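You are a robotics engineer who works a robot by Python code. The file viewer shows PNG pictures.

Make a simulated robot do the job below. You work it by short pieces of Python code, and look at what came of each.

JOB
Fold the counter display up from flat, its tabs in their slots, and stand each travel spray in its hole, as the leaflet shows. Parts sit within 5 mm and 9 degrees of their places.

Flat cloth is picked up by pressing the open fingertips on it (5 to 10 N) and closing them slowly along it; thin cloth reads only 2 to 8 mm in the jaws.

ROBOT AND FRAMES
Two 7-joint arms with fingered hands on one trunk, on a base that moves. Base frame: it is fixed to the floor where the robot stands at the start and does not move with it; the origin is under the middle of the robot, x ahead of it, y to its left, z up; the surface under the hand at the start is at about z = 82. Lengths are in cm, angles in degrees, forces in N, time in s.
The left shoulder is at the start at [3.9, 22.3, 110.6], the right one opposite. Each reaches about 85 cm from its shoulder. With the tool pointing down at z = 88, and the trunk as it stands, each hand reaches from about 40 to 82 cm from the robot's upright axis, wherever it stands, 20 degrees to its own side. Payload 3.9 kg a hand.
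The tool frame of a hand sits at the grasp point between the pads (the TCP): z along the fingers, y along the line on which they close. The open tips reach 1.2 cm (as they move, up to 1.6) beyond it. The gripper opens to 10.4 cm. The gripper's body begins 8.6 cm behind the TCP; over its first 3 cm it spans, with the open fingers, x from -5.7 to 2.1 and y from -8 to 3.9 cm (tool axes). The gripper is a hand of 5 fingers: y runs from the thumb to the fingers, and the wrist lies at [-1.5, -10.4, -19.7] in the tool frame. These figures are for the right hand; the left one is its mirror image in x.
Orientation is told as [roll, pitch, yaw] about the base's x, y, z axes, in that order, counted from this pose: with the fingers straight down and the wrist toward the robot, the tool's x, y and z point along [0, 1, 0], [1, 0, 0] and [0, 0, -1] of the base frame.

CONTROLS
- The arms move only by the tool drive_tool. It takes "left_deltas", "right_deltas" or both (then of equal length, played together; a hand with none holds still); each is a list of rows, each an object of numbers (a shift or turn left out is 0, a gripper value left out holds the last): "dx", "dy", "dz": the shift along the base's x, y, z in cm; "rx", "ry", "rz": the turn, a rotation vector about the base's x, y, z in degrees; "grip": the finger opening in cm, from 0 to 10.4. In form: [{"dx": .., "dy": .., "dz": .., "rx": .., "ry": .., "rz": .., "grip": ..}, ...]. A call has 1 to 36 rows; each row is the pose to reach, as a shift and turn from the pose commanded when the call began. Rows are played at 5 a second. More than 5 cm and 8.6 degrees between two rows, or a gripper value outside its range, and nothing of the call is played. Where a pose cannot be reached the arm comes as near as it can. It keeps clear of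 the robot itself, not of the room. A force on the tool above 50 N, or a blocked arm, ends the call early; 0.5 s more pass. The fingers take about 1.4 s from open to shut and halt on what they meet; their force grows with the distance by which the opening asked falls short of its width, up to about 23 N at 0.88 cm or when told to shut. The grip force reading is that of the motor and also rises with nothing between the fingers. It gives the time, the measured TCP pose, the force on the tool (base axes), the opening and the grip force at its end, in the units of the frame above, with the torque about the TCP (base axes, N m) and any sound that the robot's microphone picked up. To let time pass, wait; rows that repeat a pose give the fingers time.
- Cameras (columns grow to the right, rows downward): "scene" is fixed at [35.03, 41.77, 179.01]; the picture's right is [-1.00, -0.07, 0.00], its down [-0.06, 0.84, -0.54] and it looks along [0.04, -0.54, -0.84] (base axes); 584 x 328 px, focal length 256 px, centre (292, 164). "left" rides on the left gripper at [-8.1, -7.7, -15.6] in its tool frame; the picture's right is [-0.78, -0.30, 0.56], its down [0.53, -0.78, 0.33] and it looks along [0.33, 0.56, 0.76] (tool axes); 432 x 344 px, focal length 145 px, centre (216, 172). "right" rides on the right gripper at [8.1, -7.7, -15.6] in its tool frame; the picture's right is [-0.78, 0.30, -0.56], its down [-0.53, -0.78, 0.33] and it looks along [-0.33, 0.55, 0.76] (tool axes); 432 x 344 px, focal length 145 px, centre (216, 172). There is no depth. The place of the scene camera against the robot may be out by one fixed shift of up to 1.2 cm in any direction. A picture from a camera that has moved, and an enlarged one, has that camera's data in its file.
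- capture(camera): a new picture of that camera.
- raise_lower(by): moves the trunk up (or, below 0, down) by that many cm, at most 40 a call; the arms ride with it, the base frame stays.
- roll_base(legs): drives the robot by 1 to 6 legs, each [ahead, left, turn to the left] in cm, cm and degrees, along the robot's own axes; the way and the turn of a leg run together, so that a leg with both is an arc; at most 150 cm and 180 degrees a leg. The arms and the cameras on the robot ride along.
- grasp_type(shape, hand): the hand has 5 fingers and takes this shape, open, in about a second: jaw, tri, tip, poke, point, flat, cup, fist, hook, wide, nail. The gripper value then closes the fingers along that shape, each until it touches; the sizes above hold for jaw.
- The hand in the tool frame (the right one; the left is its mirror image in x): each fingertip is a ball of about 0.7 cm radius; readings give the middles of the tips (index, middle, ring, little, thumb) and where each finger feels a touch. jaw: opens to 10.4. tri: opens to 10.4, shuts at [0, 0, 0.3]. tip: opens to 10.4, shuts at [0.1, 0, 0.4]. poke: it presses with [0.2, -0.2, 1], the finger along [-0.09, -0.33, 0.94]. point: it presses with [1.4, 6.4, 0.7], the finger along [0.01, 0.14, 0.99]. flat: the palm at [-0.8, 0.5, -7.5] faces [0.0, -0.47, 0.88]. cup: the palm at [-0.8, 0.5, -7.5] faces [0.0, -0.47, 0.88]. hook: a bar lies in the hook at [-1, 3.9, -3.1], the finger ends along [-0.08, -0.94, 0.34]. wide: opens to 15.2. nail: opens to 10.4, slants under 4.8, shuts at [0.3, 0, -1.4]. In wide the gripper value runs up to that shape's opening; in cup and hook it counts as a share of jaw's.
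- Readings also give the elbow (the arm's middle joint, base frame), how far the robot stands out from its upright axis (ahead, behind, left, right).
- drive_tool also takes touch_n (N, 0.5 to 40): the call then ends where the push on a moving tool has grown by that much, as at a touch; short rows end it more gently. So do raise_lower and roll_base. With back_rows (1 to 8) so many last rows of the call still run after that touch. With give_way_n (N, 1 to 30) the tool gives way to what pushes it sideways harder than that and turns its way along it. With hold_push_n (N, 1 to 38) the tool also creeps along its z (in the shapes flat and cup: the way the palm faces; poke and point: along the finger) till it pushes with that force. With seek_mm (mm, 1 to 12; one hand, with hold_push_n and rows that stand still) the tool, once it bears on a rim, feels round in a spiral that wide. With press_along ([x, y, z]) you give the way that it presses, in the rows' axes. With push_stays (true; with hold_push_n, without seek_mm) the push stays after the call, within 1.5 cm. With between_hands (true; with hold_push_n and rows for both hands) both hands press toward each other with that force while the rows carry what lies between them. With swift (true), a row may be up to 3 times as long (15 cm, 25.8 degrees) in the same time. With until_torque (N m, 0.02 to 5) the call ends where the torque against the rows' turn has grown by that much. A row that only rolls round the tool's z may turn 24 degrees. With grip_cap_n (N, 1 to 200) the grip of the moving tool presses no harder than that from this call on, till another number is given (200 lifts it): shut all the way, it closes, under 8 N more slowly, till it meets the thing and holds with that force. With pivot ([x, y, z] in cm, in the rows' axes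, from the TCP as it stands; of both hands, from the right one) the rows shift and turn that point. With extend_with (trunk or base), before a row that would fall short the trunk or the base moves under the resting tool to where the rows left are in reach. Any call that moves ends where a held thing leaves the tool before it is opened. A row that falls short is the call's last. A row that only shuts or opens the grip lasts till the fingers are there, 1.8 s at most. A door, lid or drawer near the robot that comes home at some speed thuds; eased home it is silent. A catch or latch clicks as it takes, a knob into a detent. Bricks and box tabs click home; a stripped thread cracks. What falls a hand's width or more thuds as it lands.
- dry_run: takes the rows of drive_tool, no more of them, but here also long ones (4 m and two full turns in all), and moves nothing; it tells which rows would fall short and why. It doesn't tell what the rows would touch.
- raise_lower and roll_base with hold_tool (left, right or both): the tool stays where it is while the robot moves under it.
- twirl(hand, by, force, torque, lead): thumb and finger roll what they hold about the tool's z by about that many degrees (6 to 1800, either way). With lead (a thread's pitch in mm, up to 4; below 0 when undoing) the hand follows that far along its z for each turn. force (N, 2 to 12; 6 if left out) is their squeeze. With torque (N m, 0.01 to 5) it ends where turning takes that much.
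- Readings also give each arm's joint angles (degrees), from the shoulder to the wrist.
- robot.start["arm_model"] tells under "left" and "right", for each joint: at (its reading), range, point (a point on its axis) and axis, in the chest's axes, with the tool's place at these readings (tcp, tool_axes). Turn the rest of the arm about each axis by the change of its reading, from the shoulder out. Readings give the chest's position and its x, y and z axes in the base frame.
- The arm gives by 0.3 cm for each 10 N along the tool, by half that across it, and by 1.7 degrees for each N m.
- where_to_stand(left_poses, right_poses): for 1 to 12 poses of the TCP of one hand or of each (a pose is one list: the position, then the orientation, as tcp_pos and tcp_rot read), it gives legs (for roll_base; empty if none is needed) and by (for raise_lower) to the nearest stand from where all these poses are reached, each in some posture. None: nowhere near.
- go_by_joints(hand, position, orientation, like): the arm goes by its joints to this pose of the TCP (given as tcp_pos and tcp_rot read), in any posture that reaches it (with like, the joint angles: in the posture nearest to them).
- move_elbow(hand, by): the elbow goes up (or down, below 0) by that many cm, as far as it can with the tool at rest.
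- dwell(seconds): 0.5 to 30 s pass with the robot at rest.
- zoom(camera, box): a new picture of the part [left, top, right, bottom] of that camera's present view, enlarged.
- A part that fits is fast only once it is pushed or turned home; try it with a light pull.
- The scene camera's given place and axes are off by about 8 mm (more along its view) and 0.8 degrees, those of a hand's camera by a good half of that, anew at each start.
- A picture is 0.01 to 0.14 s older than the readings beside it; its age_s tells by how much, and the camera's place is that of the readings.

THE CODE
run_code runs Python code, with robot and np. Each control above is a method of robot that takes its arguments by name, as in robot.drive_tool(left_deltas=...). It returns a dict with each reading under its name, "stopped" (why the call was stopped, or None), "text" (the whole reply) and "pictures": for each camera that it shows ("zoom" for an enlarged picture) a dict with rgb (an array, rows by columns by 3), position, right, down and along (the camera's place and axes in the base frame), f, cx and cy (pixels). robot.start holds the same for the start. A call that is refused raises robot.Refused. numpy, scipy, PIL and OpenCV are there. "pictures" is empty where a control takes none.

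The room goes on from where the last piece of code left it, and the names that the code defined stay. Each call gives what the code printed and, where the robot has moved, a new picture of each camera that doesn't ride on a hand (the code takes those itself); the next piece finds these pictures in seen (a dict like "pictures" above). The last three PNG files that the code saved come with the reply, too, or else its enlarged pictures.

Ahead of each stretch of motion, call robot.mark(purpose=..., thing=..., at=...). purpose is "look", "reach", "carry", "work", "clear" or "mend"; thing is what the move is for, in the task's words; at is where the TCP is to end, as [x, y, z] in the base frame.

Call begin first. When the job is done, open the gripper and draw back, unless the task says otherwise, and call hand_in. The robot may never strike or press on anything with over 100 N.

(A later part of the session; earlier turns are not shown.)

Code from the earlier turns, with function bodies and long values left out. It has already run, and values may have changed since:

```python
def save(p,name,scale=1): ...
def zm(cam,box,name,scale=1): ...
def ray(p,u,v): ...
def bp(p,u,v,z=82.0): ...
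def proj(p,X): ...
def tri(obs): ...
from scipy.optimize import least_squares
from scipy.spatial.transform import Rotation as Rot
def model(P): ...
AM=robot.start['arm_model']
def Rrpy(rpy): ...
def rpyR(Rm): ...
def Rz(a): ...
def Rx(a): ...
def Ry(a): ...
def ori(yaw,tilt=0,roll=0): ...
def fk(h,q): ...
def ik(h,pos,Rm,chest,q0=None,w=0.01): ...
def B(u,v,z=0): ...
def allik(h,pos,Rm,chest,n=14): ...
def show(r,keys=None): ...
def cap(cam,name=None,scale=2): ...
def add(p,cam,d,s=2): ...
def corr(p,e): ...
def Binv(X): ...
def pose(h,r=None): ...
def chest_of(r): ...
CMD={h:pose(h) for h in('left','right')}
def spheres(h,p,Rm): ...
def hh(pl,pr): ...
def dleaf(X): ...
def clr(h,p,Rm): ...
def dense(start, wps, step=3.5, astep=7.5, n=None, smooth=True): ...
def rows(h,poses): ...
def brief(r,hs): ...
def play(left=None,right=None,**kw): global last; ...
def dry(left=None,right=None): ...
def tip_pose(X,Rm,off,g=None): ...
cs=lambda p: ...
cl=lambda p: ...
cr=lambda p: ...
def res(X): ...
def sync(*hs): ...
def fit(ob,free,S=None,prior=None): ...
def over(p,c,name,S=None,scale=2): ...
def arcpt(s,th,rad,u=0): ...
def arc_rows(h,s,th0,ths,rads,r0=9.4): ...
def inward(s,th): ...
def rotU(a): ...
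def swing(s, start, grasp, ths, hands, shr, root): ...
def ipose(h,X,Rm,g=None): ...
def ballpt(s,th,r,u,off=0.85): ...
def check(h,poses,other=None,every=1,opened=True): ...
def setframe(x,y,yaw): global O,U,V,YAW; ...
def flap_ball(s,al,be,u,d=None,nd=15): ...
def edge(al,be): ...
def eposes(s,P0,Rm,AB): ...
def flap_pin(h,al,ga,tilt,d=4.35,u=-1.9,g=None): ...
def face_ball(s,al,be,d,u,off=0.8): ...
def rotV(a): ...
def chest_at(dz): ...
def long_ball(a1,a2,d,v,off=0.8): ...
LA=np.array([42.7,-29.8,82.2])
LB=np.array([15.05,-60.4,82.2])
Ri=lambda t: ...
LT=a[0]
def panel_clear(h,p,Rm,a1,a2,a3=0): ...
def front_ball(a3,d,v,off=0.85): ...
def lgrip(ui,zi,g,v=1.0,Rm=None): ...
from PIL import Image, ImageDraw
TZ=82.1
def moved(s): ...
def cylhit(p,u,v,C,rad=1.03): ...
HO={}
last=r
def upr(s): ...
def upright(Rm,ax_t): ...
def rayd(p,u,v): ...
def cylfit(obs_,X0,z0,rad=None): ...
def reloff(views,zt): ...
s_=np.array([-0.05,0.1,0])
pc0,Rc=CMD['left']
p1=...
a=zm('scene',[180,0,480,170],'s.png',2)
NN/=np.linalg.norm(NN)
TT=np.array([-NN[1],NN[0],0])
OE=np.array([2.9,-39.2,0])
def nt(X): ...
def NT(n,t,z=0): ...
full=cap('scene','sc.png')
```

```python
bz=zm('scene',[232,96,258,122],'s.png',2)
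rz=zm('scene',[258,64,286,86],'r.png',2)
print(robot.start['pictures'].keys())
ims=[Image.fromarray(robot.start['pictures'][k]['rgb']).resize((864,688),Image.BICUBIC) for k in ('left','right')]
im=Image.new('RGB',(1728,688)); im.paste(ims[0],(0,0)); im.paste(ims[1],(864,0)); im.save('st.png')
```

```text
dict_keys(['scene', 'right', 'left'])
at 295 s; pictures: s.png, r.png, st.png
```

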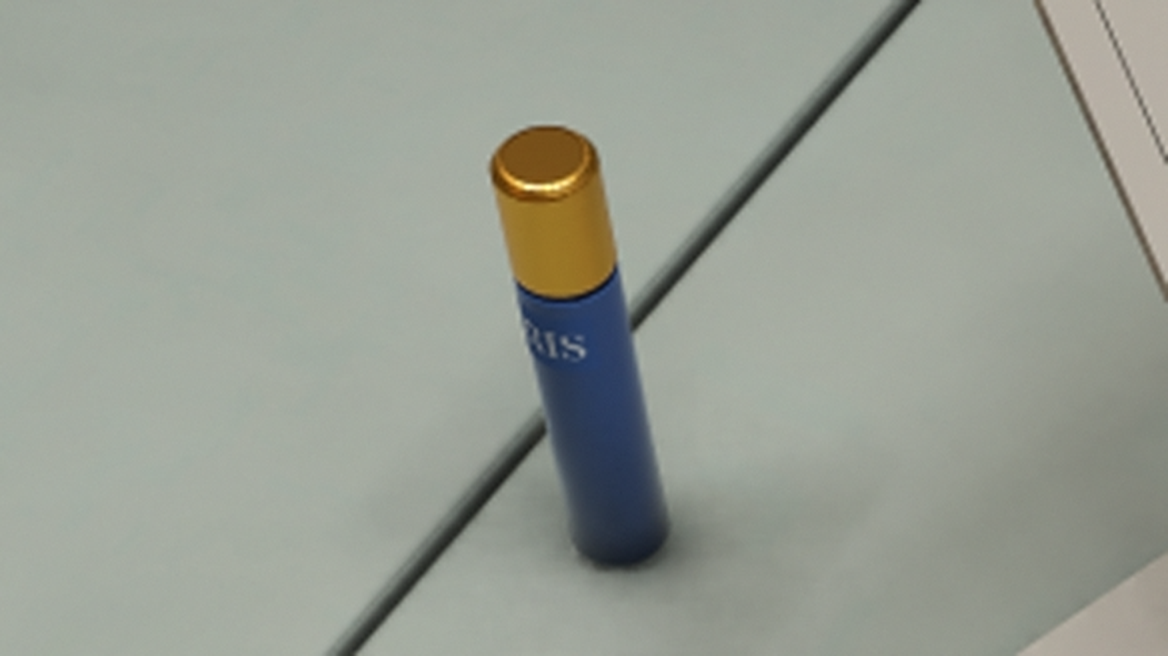

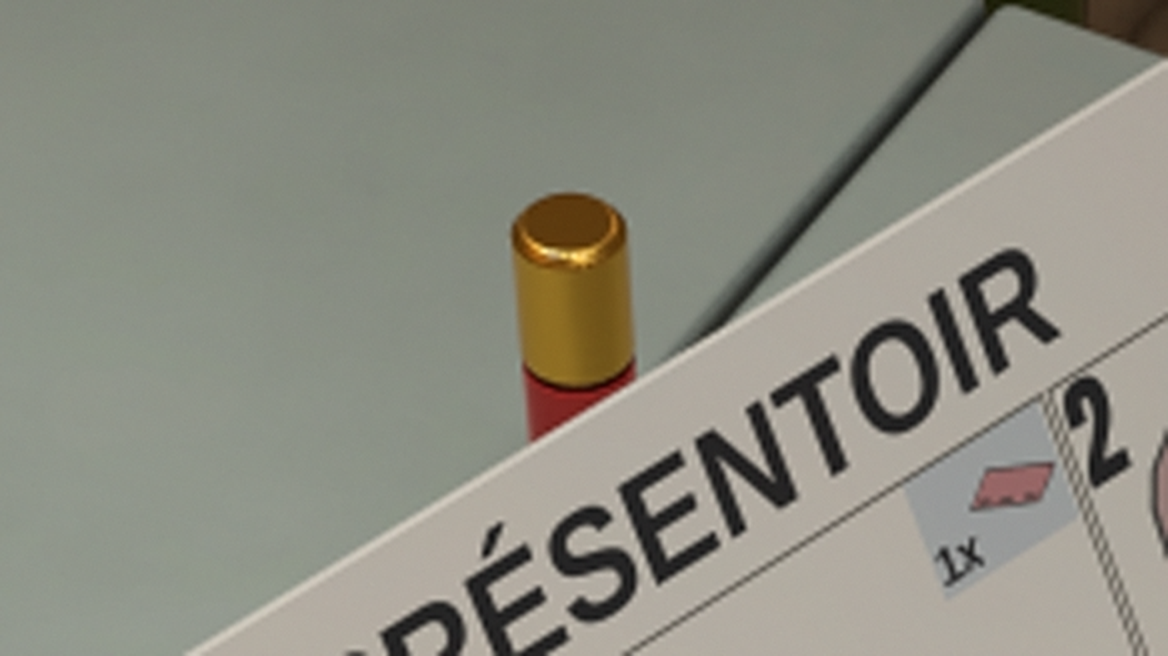

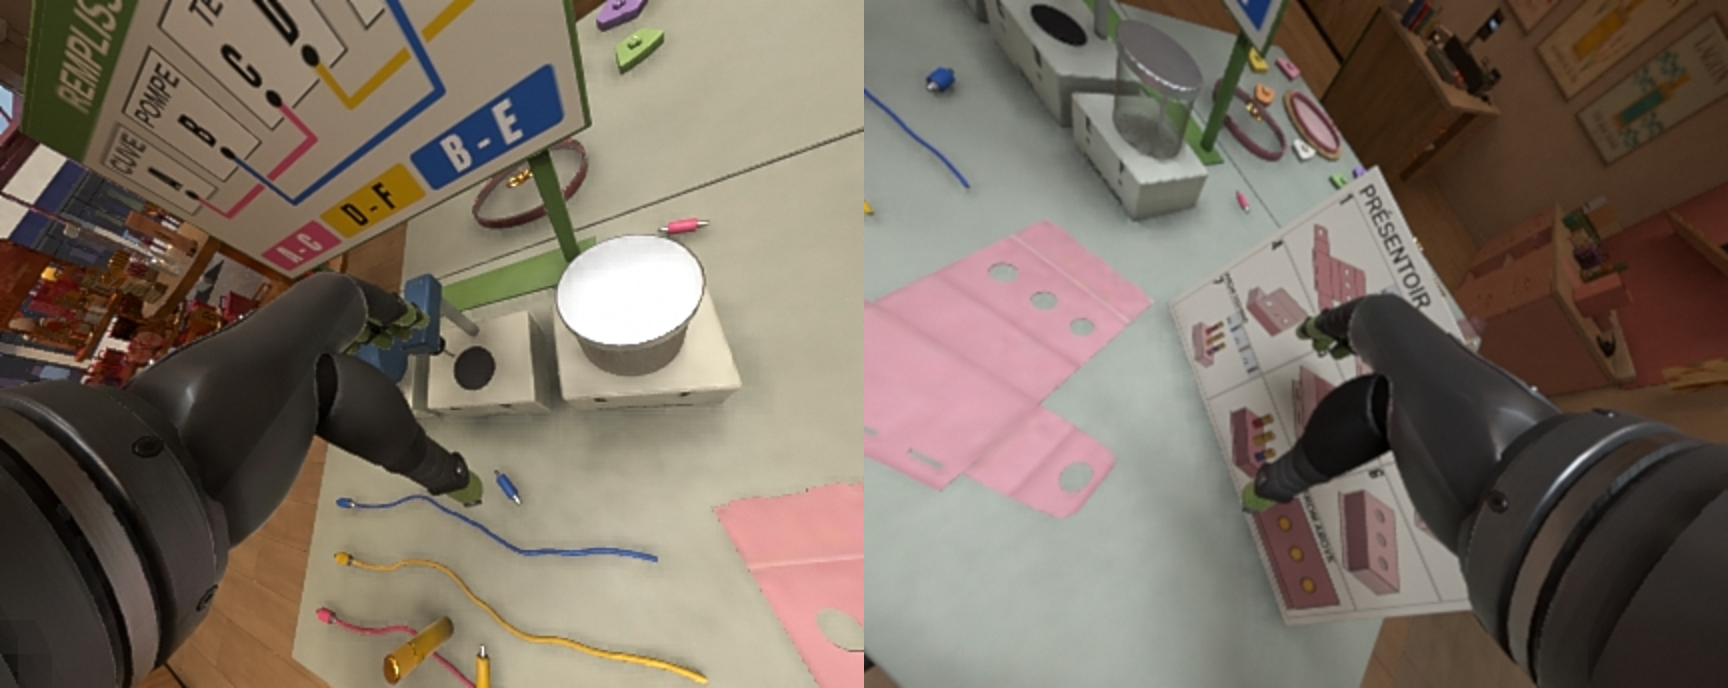

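```python
HN=np.degrees(np.arctan2(NN[1],NN[0]))
BS=np.array([*bp(cs(bz),546/2,157/2,92.3)[:2],TZ]); RS_=np.array([*bp(cs(rz),570/2,222/2,92.3)[:2],TZ]); print(BS,bp(cs(bz),620/2,527/2,82.3),RS_)
print([cylhit(cs(bz),u/2,v/2,BS) for u,v in [(587,348),(543,343),(525,332)]])
for nm_,(u,v) in dict(cabA=(953,612),cabB=(990,330),skirt=(1045,285),skirt2=(920,250)).items(): print(nm_,nt(bp(cs(full),u/2,v/2,0)))
for u,v in [(702,465),(885,480),(800,570),(790,395)]: print('base',[np.linalg.norm(bp(cs(full),u/2,v/2,z)[:2]-last['robot x, y, heading'][:2]).round(1) for z in (10,20,28)])
def base_of(r): x,y,h=r['robot x, y, heading']; return np.array([x,y,0.]),h
def chest_for(n,t,hrel,dz=0):
    b0,h0=base_of(last); cp_,cR_=chest_of(last); Q=Rz(hrel+HN-h0); return NT(n,t)+Q@(cp_-b0)+np.array([0,0,dz]),Q@cR_
def armclear(pts):
    out=[]
    for i in range(1,len(pts)-1):
        for s in np.linspace(0,1,6): out.append(dleaf(pts[i]+(pts[i+1]-pts[i])*s))
    return round(min(out),1)
for n,t,h in [(62,-57,90),(62,-57,104),(58,-57,112),(66,-57,112)]:
    ch=chest_for(n,t,h); print('stand',n,t,h)
    for hand,X,yws,tl in (('right',BS,(100,120),(0,)),('left',RS_,(70,90),(0,))):
        for yw in yws:
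            for ti in tl:
                Rm=ori(yw+HN,ti); p=X+np.array([0,0,9.15])
                q,e,pts=ik(hand,p,Rm,ch,[60,30,-60,80,40,-75,45])
                print('  ',hand,yw,ti,'e',round(e,2),q.round(0),'elbow',nt(pts[3]),'arm-leaf',armclear(pts),clr(hand,p,Rm)[:2])
```

```text
[ 64.25 -46.33  82.1 ] [ 64.4  -46.45  82.3 ] [ 53.75 -69.65  82.1 ]
[(108.7, 88.37, np.True_), (58.4, 88.34, np.True_), (19.2, 88.07, np.False_)]
cabA [-96.3  23.8   0. ]
cabB [-97.5 -91.9   0. ]
skirt [-116.7 -128.4    0. ]
skirt2 [ -65.4 -124.2    0. ]
base [np.float64(26.7), np.float64(28.5), np.float64(30.2)]
base [np.float64(33.1), np.float64(27.3), np.float64(23.0)]
base [np.float64(25.8), np.float64(27.6), np.float64(29.3)]
base [np.float64(32.7), np.float64(27.1), np.float64(22.9)]
stand 62 -57 90
   right 100 0 e 2.14 [ 87. -16. -56.   7.  44. -48.  16.] elbow [ 73.1 -23.4 112.6] arm-leaf 18.9 ('leaf', np.float64(5.8))
   right 120 0 e 2.62 [ 86. -14. -49.   7.  55. -47. -14.] elbow [ 74.7 -22.9 112.5] arm-leaf 20.6 ('leaf', np.float64(10.1))
   left 70 0 e 0.0 [ 84.  30. -87. 108.  50. -73.  63.] elbow [ 24.6 -25.1 110.5] arm-leaf 2.8 ('leaf', np.float64(14.3))
   left 90 0 e 0.0 [ 92.  24. -96. 107.  50. -81.  88.] elbow [ 27.7 -23.4 114.3] arm-leaf 5.4 ('leaf', np.float64(16.1))
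stand 62 -57 104
   right 100 0 e 0.0 [ 83.  12. -70.  39.  51. -61.  33.] elbow [ 79.7 -16.9 110. ] arm-leaf 17.2 ('leaf', np.float64(5.8))
   right 120 0 e 0.0 [ 83.  13. -65.  34.  64. -57.   2.] elbow [ 80.1 -16.9 109.9] arm-leaf 18.8 ('leaf', np.float64(10.1))
   left 70 0 e 0.0 [ 84.  13. -86.  95.  52. -69.  53.] elbow [ 26.5 -29.9 109.9] arm-leaf 5.6 ('leaf', np.float64(14.3))
   left 90 0 e 0.0 [ 90.   8. -93.  94.  50. -77.  78.] elbow [ 29.  -28.7 112.9] arm-leaf 7.2 ('leaf', np.float64(16.1))
stand 58 -57 112
   right 100 0 e 0.0 [ 80.  34. -70.  60.  51. -65.  39.] elbow [ 82.5 -14.6 109. ] arm-leaf 17.2 ('leaf', np.float64(5.8))
   right 120 0 e 0.0 [ 77.  35. -63.  56.  63. -60.  10.] elbow [ 83.1 -14.9 108.2] arm-leaf 18.8 ('leaf', np.float64(10.1))
   left 70 0 e 0.0 [ 85.  -3. -88.  84.  54. -66.  50.] elbow [ 27.3 -31.6 110.2] arm-leaf 6.9 ('leaf', np.float64(14.3))
   left 90 0 e 0.0 [ 88.  -8. -92.  83.  50. -76.  74.] elbow [ 29.8 -30.8 111.9] arm-leaf 8.3 ('leaf', np.float64(16.1))
stand 66 -57 112
   right 100 0 e 0.0 [ 82.  21. -70.  48.  48. -65.  41.] elbow [ 83.  -14.1 109.5] arm-leaf 17.2 ('leaf', np.float64(5.8))
   right 120 0 e 0.0 [ 80.  23. -65.  46.  59. -59.  13.] elbow [ 84.1 -14.2 108.8] arm-leaf 18.8 ('leaf', np.float64(10.1))
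   left 70 0 e 0.0 [ 83.   9. -85.  90.  55. -65.  43.] elbow [ 29.  -34.2 109.4] arm-leaf 8.8 ('leaf', np.float64(14.3))
   left 90 0 e 0.0 [ 88.   5. -91.  91.  50. -74.  70.] elbow [ 30.9 -32.9 111.7] arm-leaf 9.7 ('leaf', np.float64(16.1))
at 295 s; pictures: none, as the robot has not moved
```

```python
oz=zm('scene',[190,35,270,100],'s.png',2)
def ik_elb(h,p,Rm,ch,q0,ez):
    cp_,cR_=ch; pp=cR_.T@(p-cp_); Rt=cR_.T@Rm; rg=np.array(AM[h]['range'])
    def f(q):
        a_,b_,pts=fk(h,q); return np.r_[a_-pp,Rot.from_matrix(b_@Rt.T).as_rotvec()*20,0.05*((cR_@pts[3]+cp_)[2]-ez)]
    s=least_squares(f,np.clip(q0,rg[:,0]+.5,rg[:,1]-.5),bounds=(rg[:,0],rg[:,1])); return s.x,np.linalg.norm(s.fun[:6]),fk(h,s.x)[2]@cR_.T+cp_
for n,t,h in [(70,-58,120),(74,-58,124),(70,-58,128)]:
    ch=chest_for(n,t,h); print('stand',n,t,h)
    for hand,X,yws in (('right',BS,(110,130)),('left',RS_,(60,85))):
        for yw in yws:
            Rm=ori(yw+HN,0); p=X+np.array([0,0,9.15])
            for ez in (98,110):
                q,e,pts=ik_elb(hand,p,Rm,ch,np.array([60,20,-60,80,40,-75,45.]),ez)
                print('  ',hand,yw,'e',round(e,2),q.round(0),'elbow',nt(pts[3]),'arm-leaf',armclear(pts),clr(hand,p,Rm)[1])
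```

```text
stand 70 -58 120
   right 110 e 0.02 [ 65.   5.   3.  51.  -2. -76.   3.] elbow [ 75.6 -17.6 101.2] arm-leaf 18.1 7.9
   right 110 e 0.0 [ 82.  30. -73.  51.  56. -61.  34.] elbow [ 85.7 -12.5 110. ] arm-leaf 18.1 7.9
   right 130 e 0.03 [ 67.   9.   4.  46.  12. -75. -19.] elbow [ 77.  -16.4 102.6] arm-leaf 19.4 12.2
   right 130 e 0.0 [ 82.  30. -70.  46.  71. -56.   3.] elbow [ 86.1 -12.5 110. ] arm-leaf 19.3 12.2
   left 60 e 0.0 [ 59.  -7. -49.  78.  41. -81.  -1.] elbow [ 40.  -40.3  98. ] arm-leaf 15.1 12.1
   left 60 e 0.0 [ 84.   4. -85.  78.  70. -57.  17.] elbow [ 32.6 -38.9 110. ] arm-leaf 11.2 12.1
   left 85 e 0.0 [ 59.  -8. -55.  83.  26. -86.  29.] elbow [ 40.5 -40.2  98. ] arm-leaf 17.8 16.0
   left 85 e 0.0 [ 84.   1. -86.  83.  52. -68.  52.] elbow [ 33.9 -38.2 110. ] arm-leaf 13.3 16.0
stand 74 -58 124
   right 110 e 0.02 [ 65.   6.   3.  50.  -4. -75.   6.] elbow [ 77.1 -17.  101.5] arm-leaf 18.1 7.9
   right 110 e 0.0 [ 82.  30. -72.  50.  54. -62.  37.] elbow [ 86.6 -11.5 110. ] arm-leaf 18.1 7.9
   right 130 e 0.03 [ 67.   9.   5.  46.  10. -74. -16.] elbow [ 78.5 -15.8 102.6] arm-leaf 19.4 12.2
   right 130 e 0.0 [ 82.  31. -70.  45.  69. -56.   7.] elbow [ 87.3 -11.4 110. ] arm-leaf 19.3 12.2
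   left 60 e 0.0 [ 59. -10. -44.  74.  41. -82.  -9.] elbow [ 44.1 -42.   98. ] arm-leaf 16.6 12.1
   left 60 e 0.0 [ 84.   3. -84.  74.  75. -56.   8.] elbow [ 35.8 -41.3 110. ] arm-leaf 13.2 12.1
   left 85 e 0.0 [ 59.  -9. -52.  80.  28. -84.  22.] elbow [ 43.7 -42.1  98. ] arm-leaf 19.4 16.0
   left 85 e 0.0 [ 84.   1. -86.  80.  55. -65.  45.] elbow [ 36.6 -40.8 110. ] arm-leaf 15.4 16.0
stand 70 -58 128
   right 110 e 0.0 [ 58.  12.   9.  63.  -2. -82.   2.] elbow [ 74.6 -16.6  98.1] arm-leaf 18.1 7.9
   right 110 e 0.0 [ 80.  44. -73.  63.  55. -63.  40.] elbow [ 87.7 -10.2 110. ] arm-leaf 18.1 7.9
   right 130 e 0.0 [ 59.  16.  10.  59.  13. -82. -19.] elbow [ 76.1 -15.4  99.2] arm-leaf 19.3 12.2
   right 130 e 0.0 [ 80.  46. -71.  59.  71. -56.  11.] elbow [ 88.5 -10.3 110. ] arm-leaf 19.3 12.2
   left 60 e 0.0 [ 56. -21. -43.  69.  34. -83. -11.] elbow [ 45.1 -42.3  98. ] arm-leaf 16.8 12.1
   left 60 e 0.0 [ 84.  -7. -85.  69.  74. -56.   9.] elbow [ 35.4 -41.  110. ] arm-leaf 13.0 12.1
   left 85 e 0.0 [ 57. -19. -52.  75.  22. -84.  21.] elbow [ 44.3 -42.4  98. ] arm-leaf 19.7 16.0
   left 85 e 0.0 [ 84.  -9. -86.  75.  54. -65.  45.] elbow [ 36.3 -40.5 110. ] arm-leaf 15.2 16.0
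at 297 s; pictures: s.png
```

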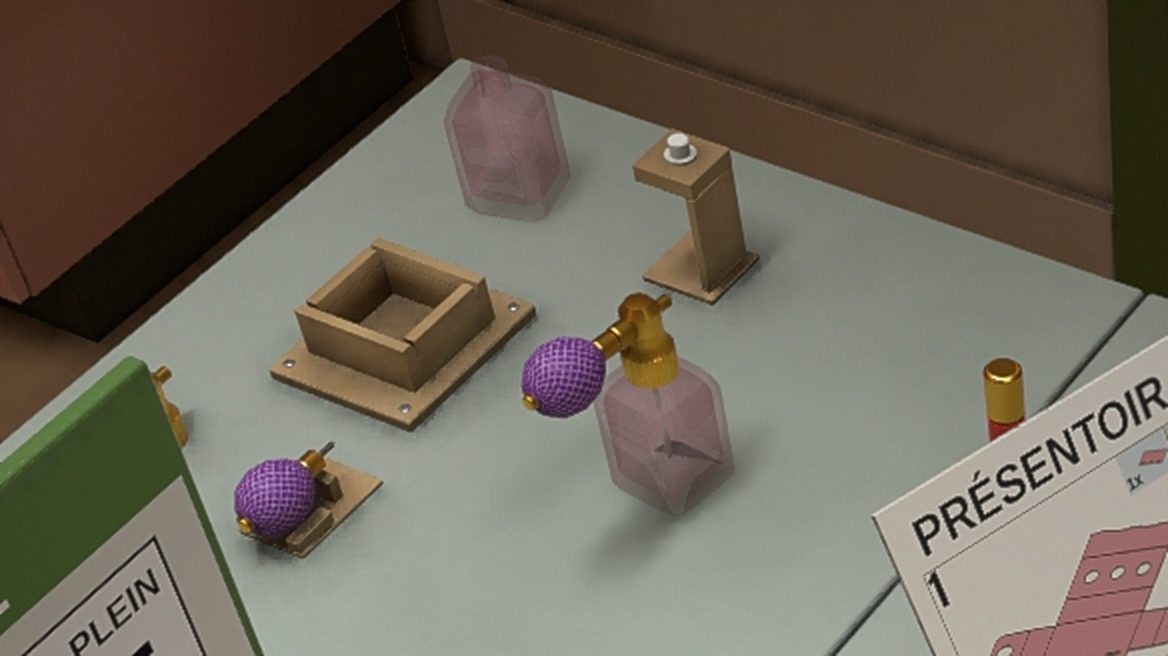

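```python
def base_top(pb,pt):
    X=bp(cs(oz),pb[0]/2,pb[1]/2,TZ); o,d=rayd(cs(oz),pt[0]/2,pt[1]/2); t=((X-o)[:2]@d[:2])/(d[:2]@d[:2]); return nt(X),round(float((o+t*d)[2]),1)
print('atomiser',base_top((672,470),(641,296)))
print('stand',base_top((700,262),(679,138)))
print('bottle',base_top((515,190),(490,60)))
print('bulb',nt(bp(cs(oz),563/2,377/2,93)))
print(last['left_elbow'],last['right_elbow'],nt(last['left_elbow']),nt(last['right_elbow']))
```

```text
atomiser (array([78. , -2.6, 82.1]), 93.2)
stand (array([ 87.1, -18.9,  82.1]), 90.1)
bottle (array([101. , -19.6,  82.1]), 90.4)
bulb [77.7  4.2 93. ]
[9.65, 14.38, 103.69] [-18.36, -59.34, 96.61] [-15.3  51.8 103.7] [-11.4 -27.   96.6]
at 297 s; pictures: none, as the robot has not moved
```

```python
def rob(ah,lf,z,r_=None):
    b0,h0=base_of(r_ or last); return b0+Rz(h0)@np.array([ah,lf,z])
h0=base_of(last)[1]
TLp=(rob(43,9,102),ori(h0-15,0),5.0); TRp=(rob(43,-17,102),ori(h0+15,0),None)
sync('right')
p1=dense((*CMD['left'],6.0),[TLp],n=9); p2=dense((*CMD['right'],None),[(CMD['right'][0]+np.array([-0.5,0,5]),CMD['right'][1],None),TRp],n=9)
check('left',p1,other=p2,every=4); check('right',p2,other=p1,every=4); dry(left=p1,right=p2)
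robot.mark(purpose='reach',thing='red and blue travel sprays, round the end of the table',at=list(map(float,RS_+np.array([0,0,9.15]))))
r=play(left=p1,right=p2)
r=robot.grasp_type(shape='tri',hand='right'); last=r
b0,h0=base_of(last)
for h in ('left','right'): print(h,Rz(-h0)@(np.array(last[h+'_elbow'])-b0),last[h+'_fingertips'])
print(last['stands out'])
b=cap('left','l.png'); c=cap('right','r.png')
```

```text
0 idx [ 1.  -0.3 15.6] thumb [-10.7   1.1  15.1] hh 8.6 (11, 11) leaf 24.5 tab 17.5 q [ 95.  24. -89. 103.  56. -74.  68.] 0.0
4 idx [-4.4  3.9 17.7] thumb [-16.1   5.1  17.5] hh 8.2 (11, 11) leaf 31.3 tab 19.7 q [102.  33. -91. 116.  62. -76.  72.] 0.0
8 idx [-9.1  7.5 19.5] thumb [-20.8   8.6  19.5] hh 7.5 (11, 11) leaf 37.2 tab 21.6 q [107.  41. -91. 125.  68. -78.  72.] 0.0
0 idx [ -3.7 -13.8   6.6] thumb [-14.4 -18.9   6.1] hh 8.6 (11, 11) leaf 14.2 tab 7.2 q [ 49.  62. -55. 119.  64. -49.  44.] 0.0
4 idx [ -4.5 -14.4  14. ] thumb [-15.2 -19.4  13.7] hh 8.2 (11, 11) leaf 18.9 tab 15.4 q [ 74.  64. -68. 125.  67. -62.  52.] 0.0
8 idx [ -5.2 -15.1  19.6] thumb [-15.9 -20.1  19.5] hh 7.5 (11, 11) leaf 23.1 tab 21.6 q [100.  58. -84. 128.  70. -76.  57.] 0.0
every row is in reach
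left fingertips at the last pose, as now bent (base frame): [[20.4, -10.0, 101.6], [21.1, -8.3, 101.6], [17.6, -5.2, 107.6], [17.9, -4.1, 108.2], [13.8, -6.3, 101.7]]
right fingertips at the last pose, as now bent (base frame): [[19.9, -32.6, 101.9], [13.8, -34.5, 106.9], [13.8, -36.1, 107.6], [13.8, -37.2, 108.3], [8.2, -34.4, 102.0]]
t 301.7 stopped None
left tcp [ 17.44  -7.81 101.99] B [-14.74   8.13  19.74] rot [0.4, -0.3, -22.2] F [-0.4, -0.1, -0.7] w 5.02 gf 0.2 q [75.6, 34.6, -56.0, 125.3, 55.2, -101.8, 59.1]
   index [-0.96  3.2   0.43] [-11.65   6.88  19.32] thumb [ 0.09 -3.33  0.32] [-18.05   8.54  19.4 ]
right tcp [ 14.37 -33.57 102.07] B [-10.25 -17.42  19.82] rot [0.0, -0.3, 7.7] F [-0.7, 0.3, -0.3] w 9.08 gf 0.0 q [63.2, 44.6, -38.4, 127.7, 58.1, -101.8, 44.9]
   index [0.08 5.88 0.19] [ -4.93 -14.91  19.66] thumb [-0.01 -6.05  0.13] [-15.75 -19.93  19.66]
   left joints allow a turn about the tool's z of [220.0, -140.0]
   right joints allow a turn about the tool's z of [140.0, -210.0]
left [ 29.73  39.73 108.06] [[-0.96, 3.2, 0.43], [0.93, 3.14, 0.4], [2.56, -0.7, -5.49], [3.52, -0.77, -6.28], [0.09, -3.33, 0.32]]
right [ 24.06 -44.11 103.99] [[0.85, 5.78, 0.32], [-0.9, 5.35, 0.4], [-2.47, -0.64, -5.49], [-3.67, -0.82, -6.25], [-0.01, -6.05, 0.13]]
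[50.9, 38.5, 47.1, 52.2]
at 303 s; pictures: scene, l.png, r.png
```

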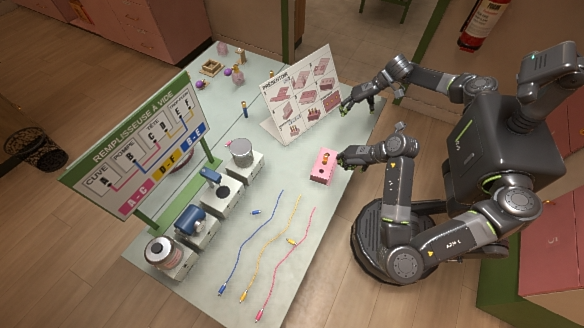

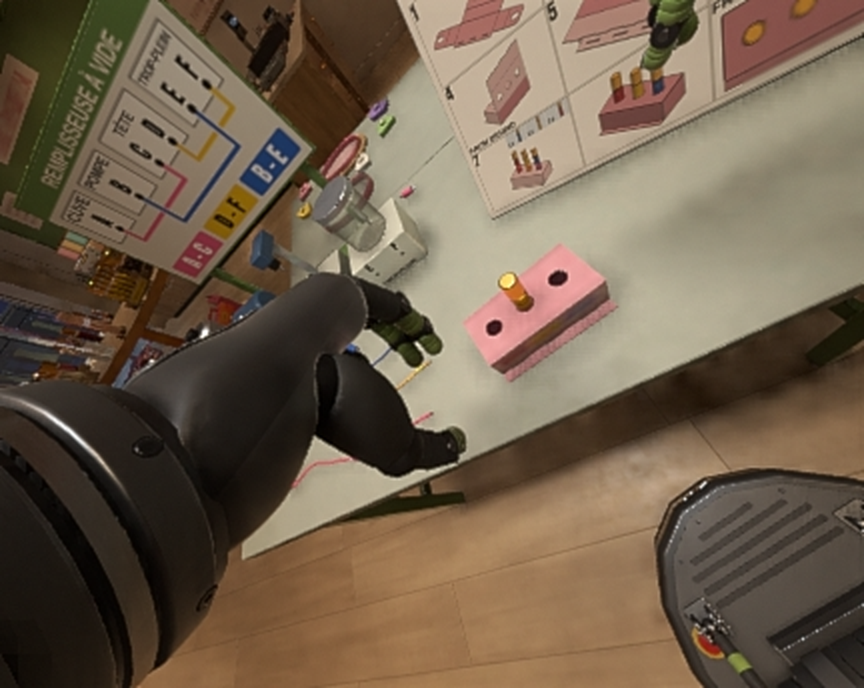

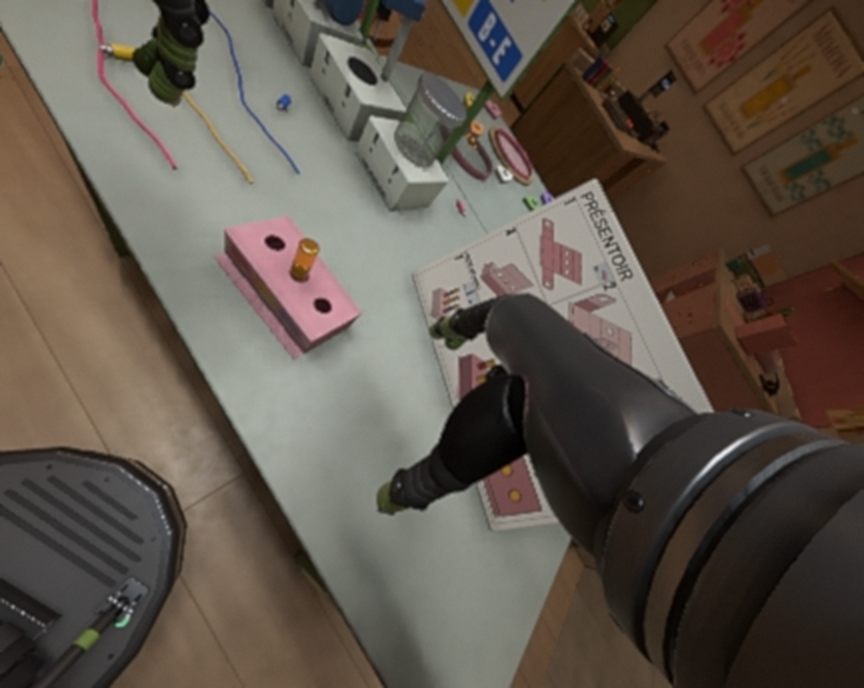

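```python
from scipy.optimize import minimize
def body_pts(r_,extra=()):
    b0,h0=base_of(r_); Q=Rz(-h0); P_=[]
    cp_,cR_=chest_of(r_)
    for h in ('left','right'):
        p,Rm=pose(h,r_)
        for c_,rad in spheres(h,p,Rm): P_.append((*(Q@(c_-b0)),rad))
        for t_ in r_[h+'_fingertips']: P_.append((*(Q@(p+Rm@np.array(t_)-b0)),1.0))
        pts=fk(h,np.array(r_[h+'_joint angles']))[2]@cR_.T+cp_
        for i in range(1,6):
            for s in (0,0.5): P_.append((*(Q@(pts[i]+(pts[i+1]-pts[i])*s-b0)),7.5))
    for X,rad in extra: P_.append((*(Q@(X-b0)),rad))
    for l in (-12,0,12): P_.append((-30,l,60,8.5))
    return np.array(P_)
la,lb,lt=[nt(x) for x in (LA,LB,LT)]
def dleaf_nt(X):
    e1=lb-la; l1=np.linalg.norm(e1); e1=e1/l1; e2=lt-la; e2=e2-e1*(e2@e1); l2=np.linalg.norm(e2); e2=e2/l2
    d=X-la; return np.linalg.norm(d-np.clip(d@e1,0,l1)[:,None]*e1-np.clip(d@e2,0,l2)[:,None]*e2,axis=1)
def dbox(X,lo,hi): return np.linalg.norm(np.maximum(np.maximum(np.array(lo)-X,X-np.array(hi)),0),axis=1)
BOX=dict(wallA=([-200,-140,0],[-3,-120,250]),wallB=([108,-140,0],[300,-122,250]),cab=([-150,-125,0],[-86,40,250]),ext=([-46,-122,60],[-26,-103,130]),table=([0,-28,0],[113,110,82.1]),
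         items=([74,-24,82],[105,8,94]),disp=([6,18,82],[18,38,92.5]))
def clear_at(n,t,h,P_):
    c_,s_=np.cos(np.radians(h)),np.sin(np.radians(h))
    X=np.c_[n+c_*P_[:,0]-s_*P_[:,1],t+s_*P_[:,0]+c_*P_[:,1],P_[:,2]]; out={'leaf':(dleaf_nt(X)-P_[:,3]).min()}
    A0=np.array([[n,t,10.]])
    for k,(lo,hi) in BOX.items():
        d=(dbox(X,lo,hi)-P_[:,3]).min()
        if k in('items','disp'): d+=6
        if lo[2]==0: d=min(d,dbox(A0,lo,hi)[0]-29+(8 if k=='table' else 0))
        out[k]=d
    return out
def leg_between(a_,b_):
    th=np.radians(b_[2]-a_[2]); d=Rz(-a_[2])[:2,:2]@(np.array(b_[:2])-a_[:2])
    Vm=np.eye(2) if abs(th)<1e-6 else np.array([[np.sin(th),-(1-np.cos(th))],[1-np.cos(th),np.sin(th)]])/th
    return [*np.linalg.solve(Vm,d),np.degrees(th)]
def along(a_,leg,s):
    th=np.radians(leg[2])*s; Vm=np.eye(2) if abs(th)<1e-6 else np.array([[np.sin(th),-(1-np.cos(th))],[1-np.cos(th),np.sin(th)]])/th
    d=Rz(a_[2])[:2,:2]@Vm@(np.array(leg[:2])*s); return np.array([a_[0]+d[0],a_[1]+d[1],a_[2]+leg[2]*s])
def route_eval(W,P_,N=12):
    legs=[leg_between(np.array(a_,float),np.array(b_,float)) for a_,b_ in zip(W[:-1],W[1:])]; C=[]
    for a_,lg in zip(W[:-1],legs):
        for s in np.linspace(0,1,N+1)[1:]: q=along(np.array(a_,float),lg,s); C.append((q,clear_at(*q,P_)))
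    return legs,C
def here(r_=None):
    b0,h0=base_of(r_ or last); return np.array([*nt(b0)[:2],h0-HN])
def plan(A_,Z_,P_,x0,want=13):
    def cost(x):
        W=[A_]+list(x.reshape(-1,3))+[Z_]; legs,C=route_eval(W,P_,8)
        return sum(np.hypot(l[0],l[1])+0.5*abs(l[2]) for l in legs)+0.6*sum(max(0,want-v)**2 for q,c_ in C for v in c_.values())
    s=minimize(cost,np.array(x0,float).ravel(),method='Powell',options=dict(xtol=0.3,ftol=1e-3,maxfev=1200))
    W=[A_]+list(s.x.reshape(-1,3))+[Z_]; legs,C=route_eval(W,P_)
    print(np.round(W,1),np.round(legs,1)); print({k:round(float(min(c_[k] for q,c_ in C)),1) for k in C[0][1]}); return W,legs,C
P_=body_pts(last); A_=here(); Z_=np.array([74,-59,124.]); print(A_,clear_at(*A_,P_),clear_at(*Z_,P_))
W,legs,C=plan(A_,Z_,P_,[[-35,-40,25],[20,-76,80]])
```

```text
[-38.    13.7   16.49] {'leaf': np.float64(21.06785753445371), 'wallA': np.float64(90.91516320532298), 'wallB': np.float64(141.77628851084052), 'cab': np.float64(7.327745867127035), 'ext': np.float64(77.24967976747577), 'table': np.float64(14.866810295614549), 'items': np.float64(66.33266924191169), 'disp': np.float64(14.288382952844817)} {'leaf': np.float64(7.919254160360486), 'wallA': np.float64(61.30013460571794), 'wallB': np.float64(33.03889071483209), 'cab': np.float64(102.75315003414295), 'ext': np.float64(60.744042237441704), 'table': np.float64(10.0), 'items': np.float64(8.831570439880664), 'disp': np.float64(54.97673726190776)}
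[[-38.   13.7  16.5]
 [-34.4 -25.4  -6.3]
 [ 68.7 -77.2  78.6]
 [ 74.  -59.  124. ]] [[   0.2  -39.6  -22.8]
 [  57.7 -112.7   84.9]
 [  17.3   -9.    45.4]]
{'leaf': 7.9, 'wallA': 7.9, 'wallB': 22.0, 'cab': 8.3, 'ext': 3.9, 'table': 8.3, 'items': 8.8, 'disp': 14.1}
at 303 s; pictures: none, as the robot has not moved
```

```python
BOX['ext']=([-44,-122,64],[-26,-105,130]); BOX['wallA']=([-200,-140,0],[-3,-121,250]); BOX['cab']=([-150,-125,0],[-89,40,250])
Z_=np.array([75,-59,122.])
for x0 in ([[-38,-25,10],[0,-73,55],[60,-76,70]],[[-38,-27,15],[8,-76,80],[62,-76,95]]):
    W,legs,C=plan(A_,Z_,P_,x0,want=14)
    for q,c_ in C[::3]: print(q.round(0),{k:round(float(v)) for k,v in c_.items() if v<13})
```

```text
[[-38.   13.7  16.5]
 [-36.8 -15.2  -5. ]
 [ 14.4 -69.4  75.8]
 [ 57.3 -92.8  92.1]
 [ 75.  -59.  122. ]] [[ -1.7 -29.  -21.5]
 [ 11.2 -80.4  80.8]
 [-18.7 -45.3  16.3]
 [ 27.4 -27.1  29.9]]
{'leaf': 8.5, 'wallA': 11.6, 'wallB': 18.8, 'cab': 10.9, 'ext': 6.9, 'table': 10.0, 'items': 8.8, 'disp': 14.1}
[-37.  11.  15.] {'cab': 11}
[-36.   4.   9.] {'cab': 13}
[-36.  -3.   4.] {}
[-36. -10.  -1.] {}
[-36. -22.   2.] {}
[-29. -41.  22.] {'table': 11}
[-16. -56.  42.] {'ext': 12, 'table': 12}
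[  1. -66.  62.] {'leaf': 12, 'ext': 10}
[ 18. -72.  77.] {'leaf': 10}
[ 28. -79.  81.] {'leaf': 13, 'wallA': 12}
[ 39. -85.  85.] {}
[ 50. -90.  89.] {}
[ 59. -90.  95.] {}
[ 65. -83. 102.] {}
[ 70. -74. 110.] {}
[ 73. -65. 117.] {'leaf': 12, 'items': 9}
[[-38.   13.7  16.5]
 [-36.3 -18.    0.8]
 [ 21.7 -71.4  82.8]
 [ 46.8 -96.2  84.7]
 [ 75.  -59.  122. ]] [[ -3.1 -31.7 -15.6]
 [  8.3 -85.6  82. ]
 [-21.9 -27.7   1.9]
 [ 30.2 -36.6  37.3]]
{'leaf': 8.5, 'wallA': 13.0, 'wallB': 21.0, 'cab': 10.9, 'ext': 6.9, 'table': 10.0, 'items': 8.8, 'disp': 14.1}
[-38.  11.  15.] {'cab': 11}
[-36.   3.  11.] {'cab': 12}
[-36.  -5.   7.] {'leaf': 13}
[-36. -13.   3.] {}
[-35. -25.   8.] {}
[-27. -45.  28.] {'table': 10}
[-12. -60.  49.] {'ext': 7}
[  8. -69.  69.] {'leaf': 12, 'ext': 9}
[ 24. -73.  83.] {'leaf': 11}
[ 30. -80.  83.] {}
[ 36. -86.  84.] {}
[ 43. -92.  84.] {}
[ 50. -94.  88.] {}
[ 59. -86.  97.] {}
[ 66. -77. 106.] {}
[ 72. -66. 116.] {'leaf': 12, 'items': 9}
at 303 s; pictures: none, as the robot has not moved
```

```python
for W in ([A_,[-37,-20,8],[16,-69,80],[56,-82,90],Z_],[A_,[-37,-18,8],[12,-67,76],[52,-82,88],Z_],[A_,[-36,-20,16.5],[8,-66,78],[52,-83,88],Z_],[A_,[-36,-20,12],[6,-65,72],[50,-83,85],Z_]):
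    legs,C=route_eval(W,P_,24); print(np.round(legs,1).tolist()); print({k:(round(float(min(c_[k] for q,c_ in C)),1),min(C,key=lambda x:x[1][k])[0].round(0).tolist()) for k in ('leaf','wallA','cab','ext','table')})
```

```text
[[-6.2, -33.2, -8.5], [4.4, -77.0, 72.0], [-9.5, -41.0, 10.0], [17.1, -24.9, 32.0]]
{'leaf': (8.1, [10.0, -68.0, 74.0]), 'wallA': (14.8, [22.0, -72.0, 82.0]), 'cab': (10.5, [-38.0, 12.0, 16.0]), 'ext': (8.2, [-11.0, -59.0, 53.0]), 'table': (9.8, [-23.0, -49.0, 38.0])}
[[-5.8, -31.2, -8.5], [3.8, -73.4, 68.0], [-9.3, -41.8, 12.0], [16.5, -28.6, 34.0]]
{'leaf': (7.2, [3.0, -65.0, 68.0]), 'wallA': (14.8, [23.0, -72.0, 80.0]), 'cab': (10.5, [-38.0, 12.0, 16.0]), 'ext': (9.5, [-11.0, -58.0, 53.0]), 'table': (8.7, [-22.0, -48.0, 39.0])}
[[-7.7, -32.9, 0.0], [-4.1, -66.7, 61.5], [-11.5, -45.8, 10.0], [17.5, -28.8, 34.0]]
{'leaf': (2.8, [8.0, -66.0, 78.0]), 'wallA': (14.0, [22.0, -73.0, 81.0]), 'cab': (10.4, [-38.0, 12.0, 16.0]), 'ext': (9.7, [3.0, -64.0, 73.0]), 'table': (8.2, [-22.0, -47.0, 45.0])}
[[-6.4, -33.2, -4.5], [1.2, -64.4, 60.0], [-8.9, -46.8, 13.0], [17.8, -30.4, 37.0]]
{'leaf': (5.4, [3.0, -64.0, 69.0]), 'wallA': (13.8, [24.0, -74.0, 77.0]), 'cab': (10.5, [-38.0, 12.0, 16.0]), 'ext': (10.3, [-11.0, -57.0, 54.0]), 'table': (8.1, [-21.0, -48.0, 42.0])}
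at 303 s; pictures: none, as the robot has not moved
```

```python
W=[A_,np.array([-37,-20,8.]),np.array([16,-69,80.]),np.array([56,-82,90.]),Z_]
legs,C=route_eval(W,P_,24)
l2=list(np.array(legs[1])*0.4); print('expect',along(W[1],legs[1],0.4))
r=robot.roll_base(legs=[[float(x) for x in legs[0]],[float(x) for x in l2]]); last=r
print(r['t'],r['stopped'],here(),r['stands out']); print({k:round(float(v),1) for k,v in clear_at(*here(),P_).items()})
b=cap('left','l.png'); c=cap('right','r.png'); full=cap('scene','sc.png')
```

```text
expect [-23.78 -47.53  36.8 ]
309.5 None [-23.5  -48.3   36.39] [51.0, 38.5, 47.0, 52.2]
{'leaf': 13.3, 'wallA': 36.7, 'wallB': 93.4, 'cab': 25.7, 'ext': 21.0, 'table': 10.1, 'items': 55.0, 'disp': 35.1}
at 310 s; pictures: scene, l.png, r.png, sc.png
```

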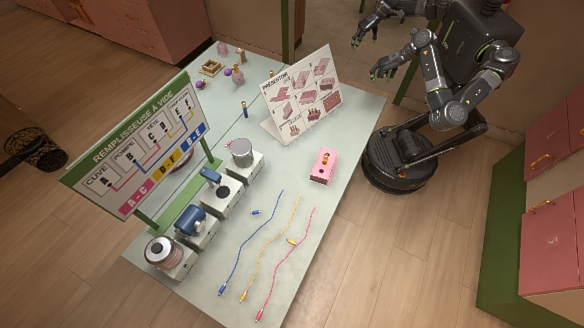

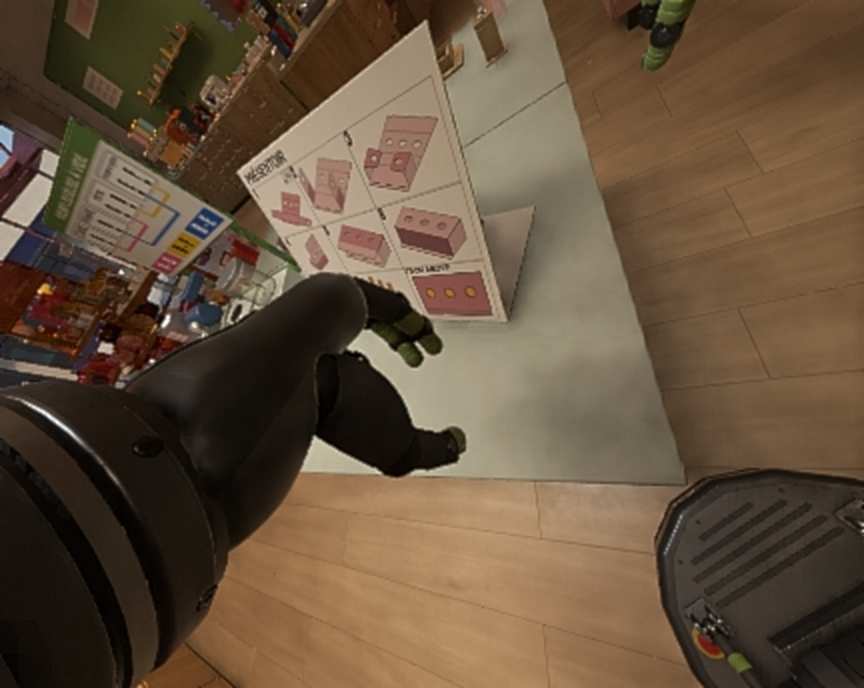

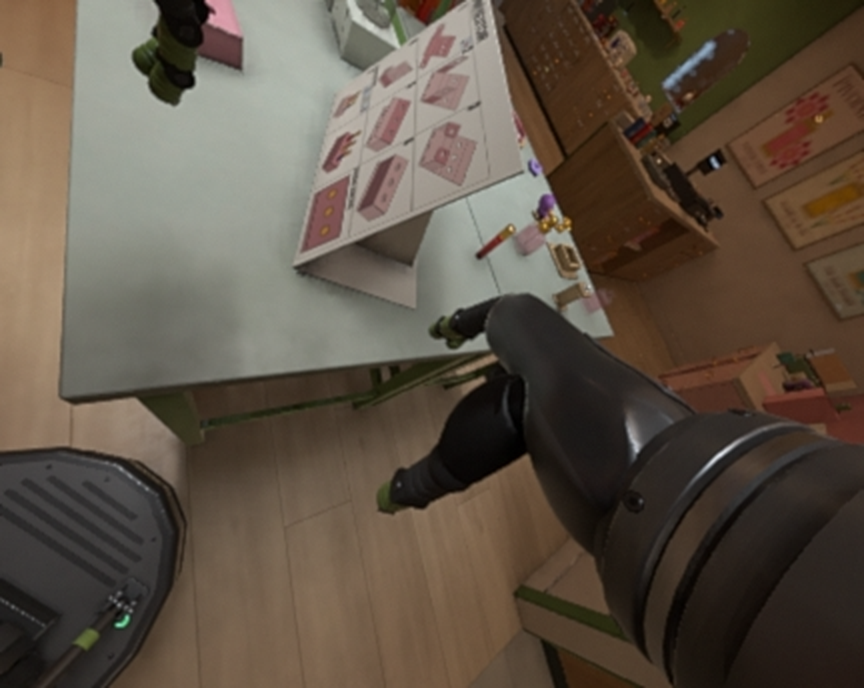

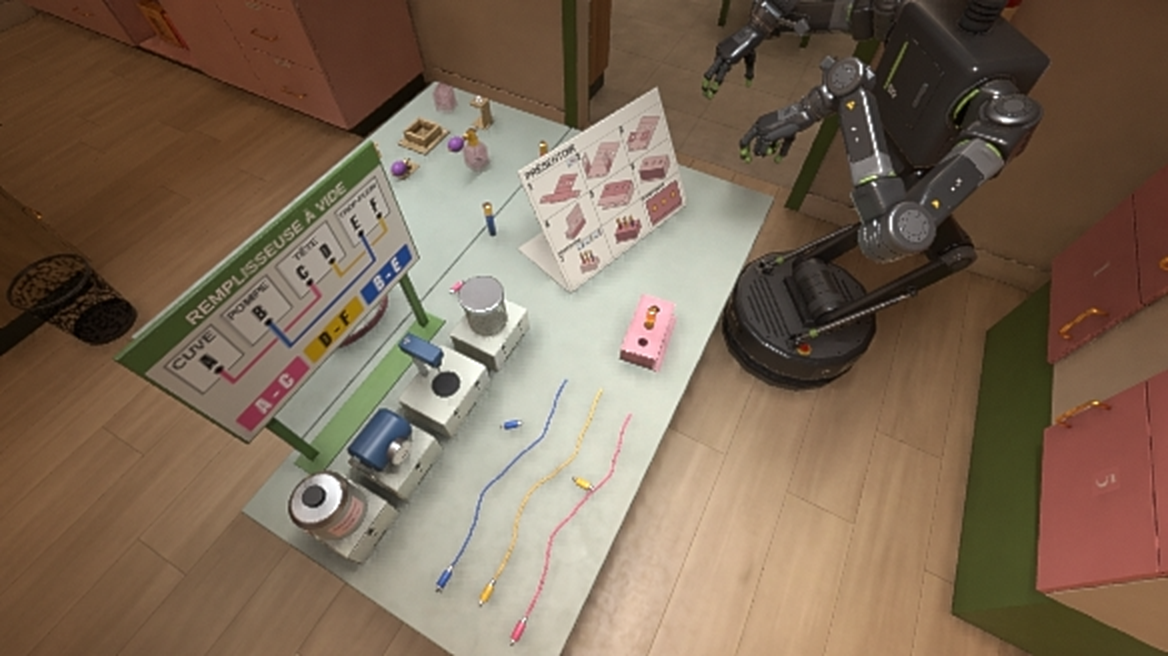

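```python
print('door far',nt(bp(cr(c),515/2,594/2,0)),nt(bp(cr(c),522/2,630/2,0)))
print('table corner',nt(bp(cr(c),60/2,394/2,TZ)),nt(bp(cl(b),685/2,483/2,TZ)),nt(bp(cr(c),612/2,335/2,TZ)))
print('leg',nt(bp(cr(c),195/2,443/2,0)),nt(bp(cr(c),355/2,408/2,0)))
X,e=tri([(cr(c),523/2,172/2),(cl(b),426/2,20/2)]); print('leaf corner',nt(X),e,la,lb,lt)
rz2=zm('right',[230,103,266,138],'r.png',2)
```

```text
door far [ 112.7 -123.1    0. ] [ 110.7 -136.    -0. ]
table corner [  0.4 -28.   82.1] [  0.7 -28.3  82.1] [110.1 -28.7  82.1]
leg [  4.9 -25.9   0. ] [ 56.7 -25.7   0. ]
leaf corner [ 33.9 -19.1 108.5] [np.float64(0.11897979964087628), np.float64(0.11897979964087069)] [32.7 24.5 82.2] [ 19.6 -14.6  82.2] [ 46.9  20.7 108.5]
at 312 s; pictures: r.png
```

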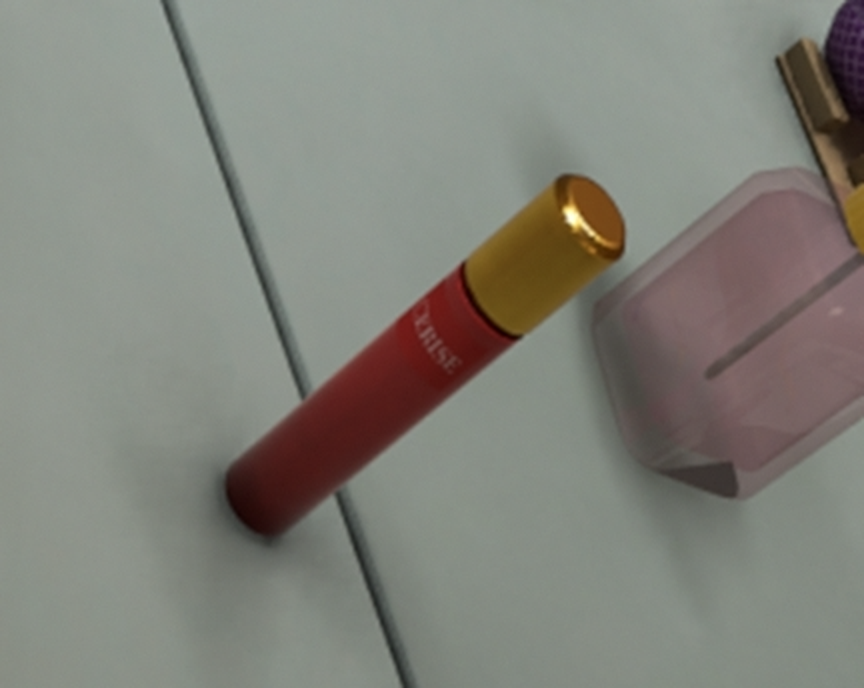

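```python
print([cylhit(cr(rz2),u/2,v/2,bp(cr(rz2),593/2,215/2,92.3)) for u,v in [(418,300),(435,345),(458,372)]], tri([(cr(rz2),593/2,215/2),(cs(rz),570/2,222/2)]))
Z_=np.array([75,-58,122.])
W=[here(),np.array([16,-69,80.]),np.array([56,-81,91.]),Z_]
legs,C=route_eval(W,P_,24); print(np.round(legs,1)); print({k:round(float(min(c_[k] for q,c_ in C)),1) for k in C[0][1]})
r=robot.roll_base(legs=[[float(x) for x in l] for l in legs]); last=r
print(r['t'],r['stopped'],here(),r['stands out']); print({k:round(float(v),1) for k,v in clear_at(*here(),P_).items()})
b=cap('left','l.png'); c=cap('right','r.png'); full=cap('scene','sc.png')
```

```text
[(111.2, 88.46, np.True_), (184.4, 88.58, np.True_), (227.8, 88.5, np.True_)] (array([ 53.69, -69.51,  92.29]), [np.float64(0.10309002498395498), np.float64(0.1030900249839417)])
[[  3.3 -45.6  43.6]
 [ -8.8 -40.9  11. ]
 [ 16.9 -25.1  31. ]]
{'leaf': 7.9, 'wallA': 14.7, 'wallB': 24.6, 'cab': 27.3, 'ext': 7.8, 'table': 9.0, 'items': 8.8, 'disp': 36.0}
321.3 None [ 73.6  -55.6  123.89] [51.1, 38.5, 47.0, 52.2]
{'leaf': 5.1, 'wallA': 65.3, 'wallB': 35.9, 'cab': 105.4, 'ext': 64.3, 'table': 6.6, 'items': 8.8, 'disp': 51.8}
at 322 s; pictures: scene, l.png, r.png, sc.png
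```

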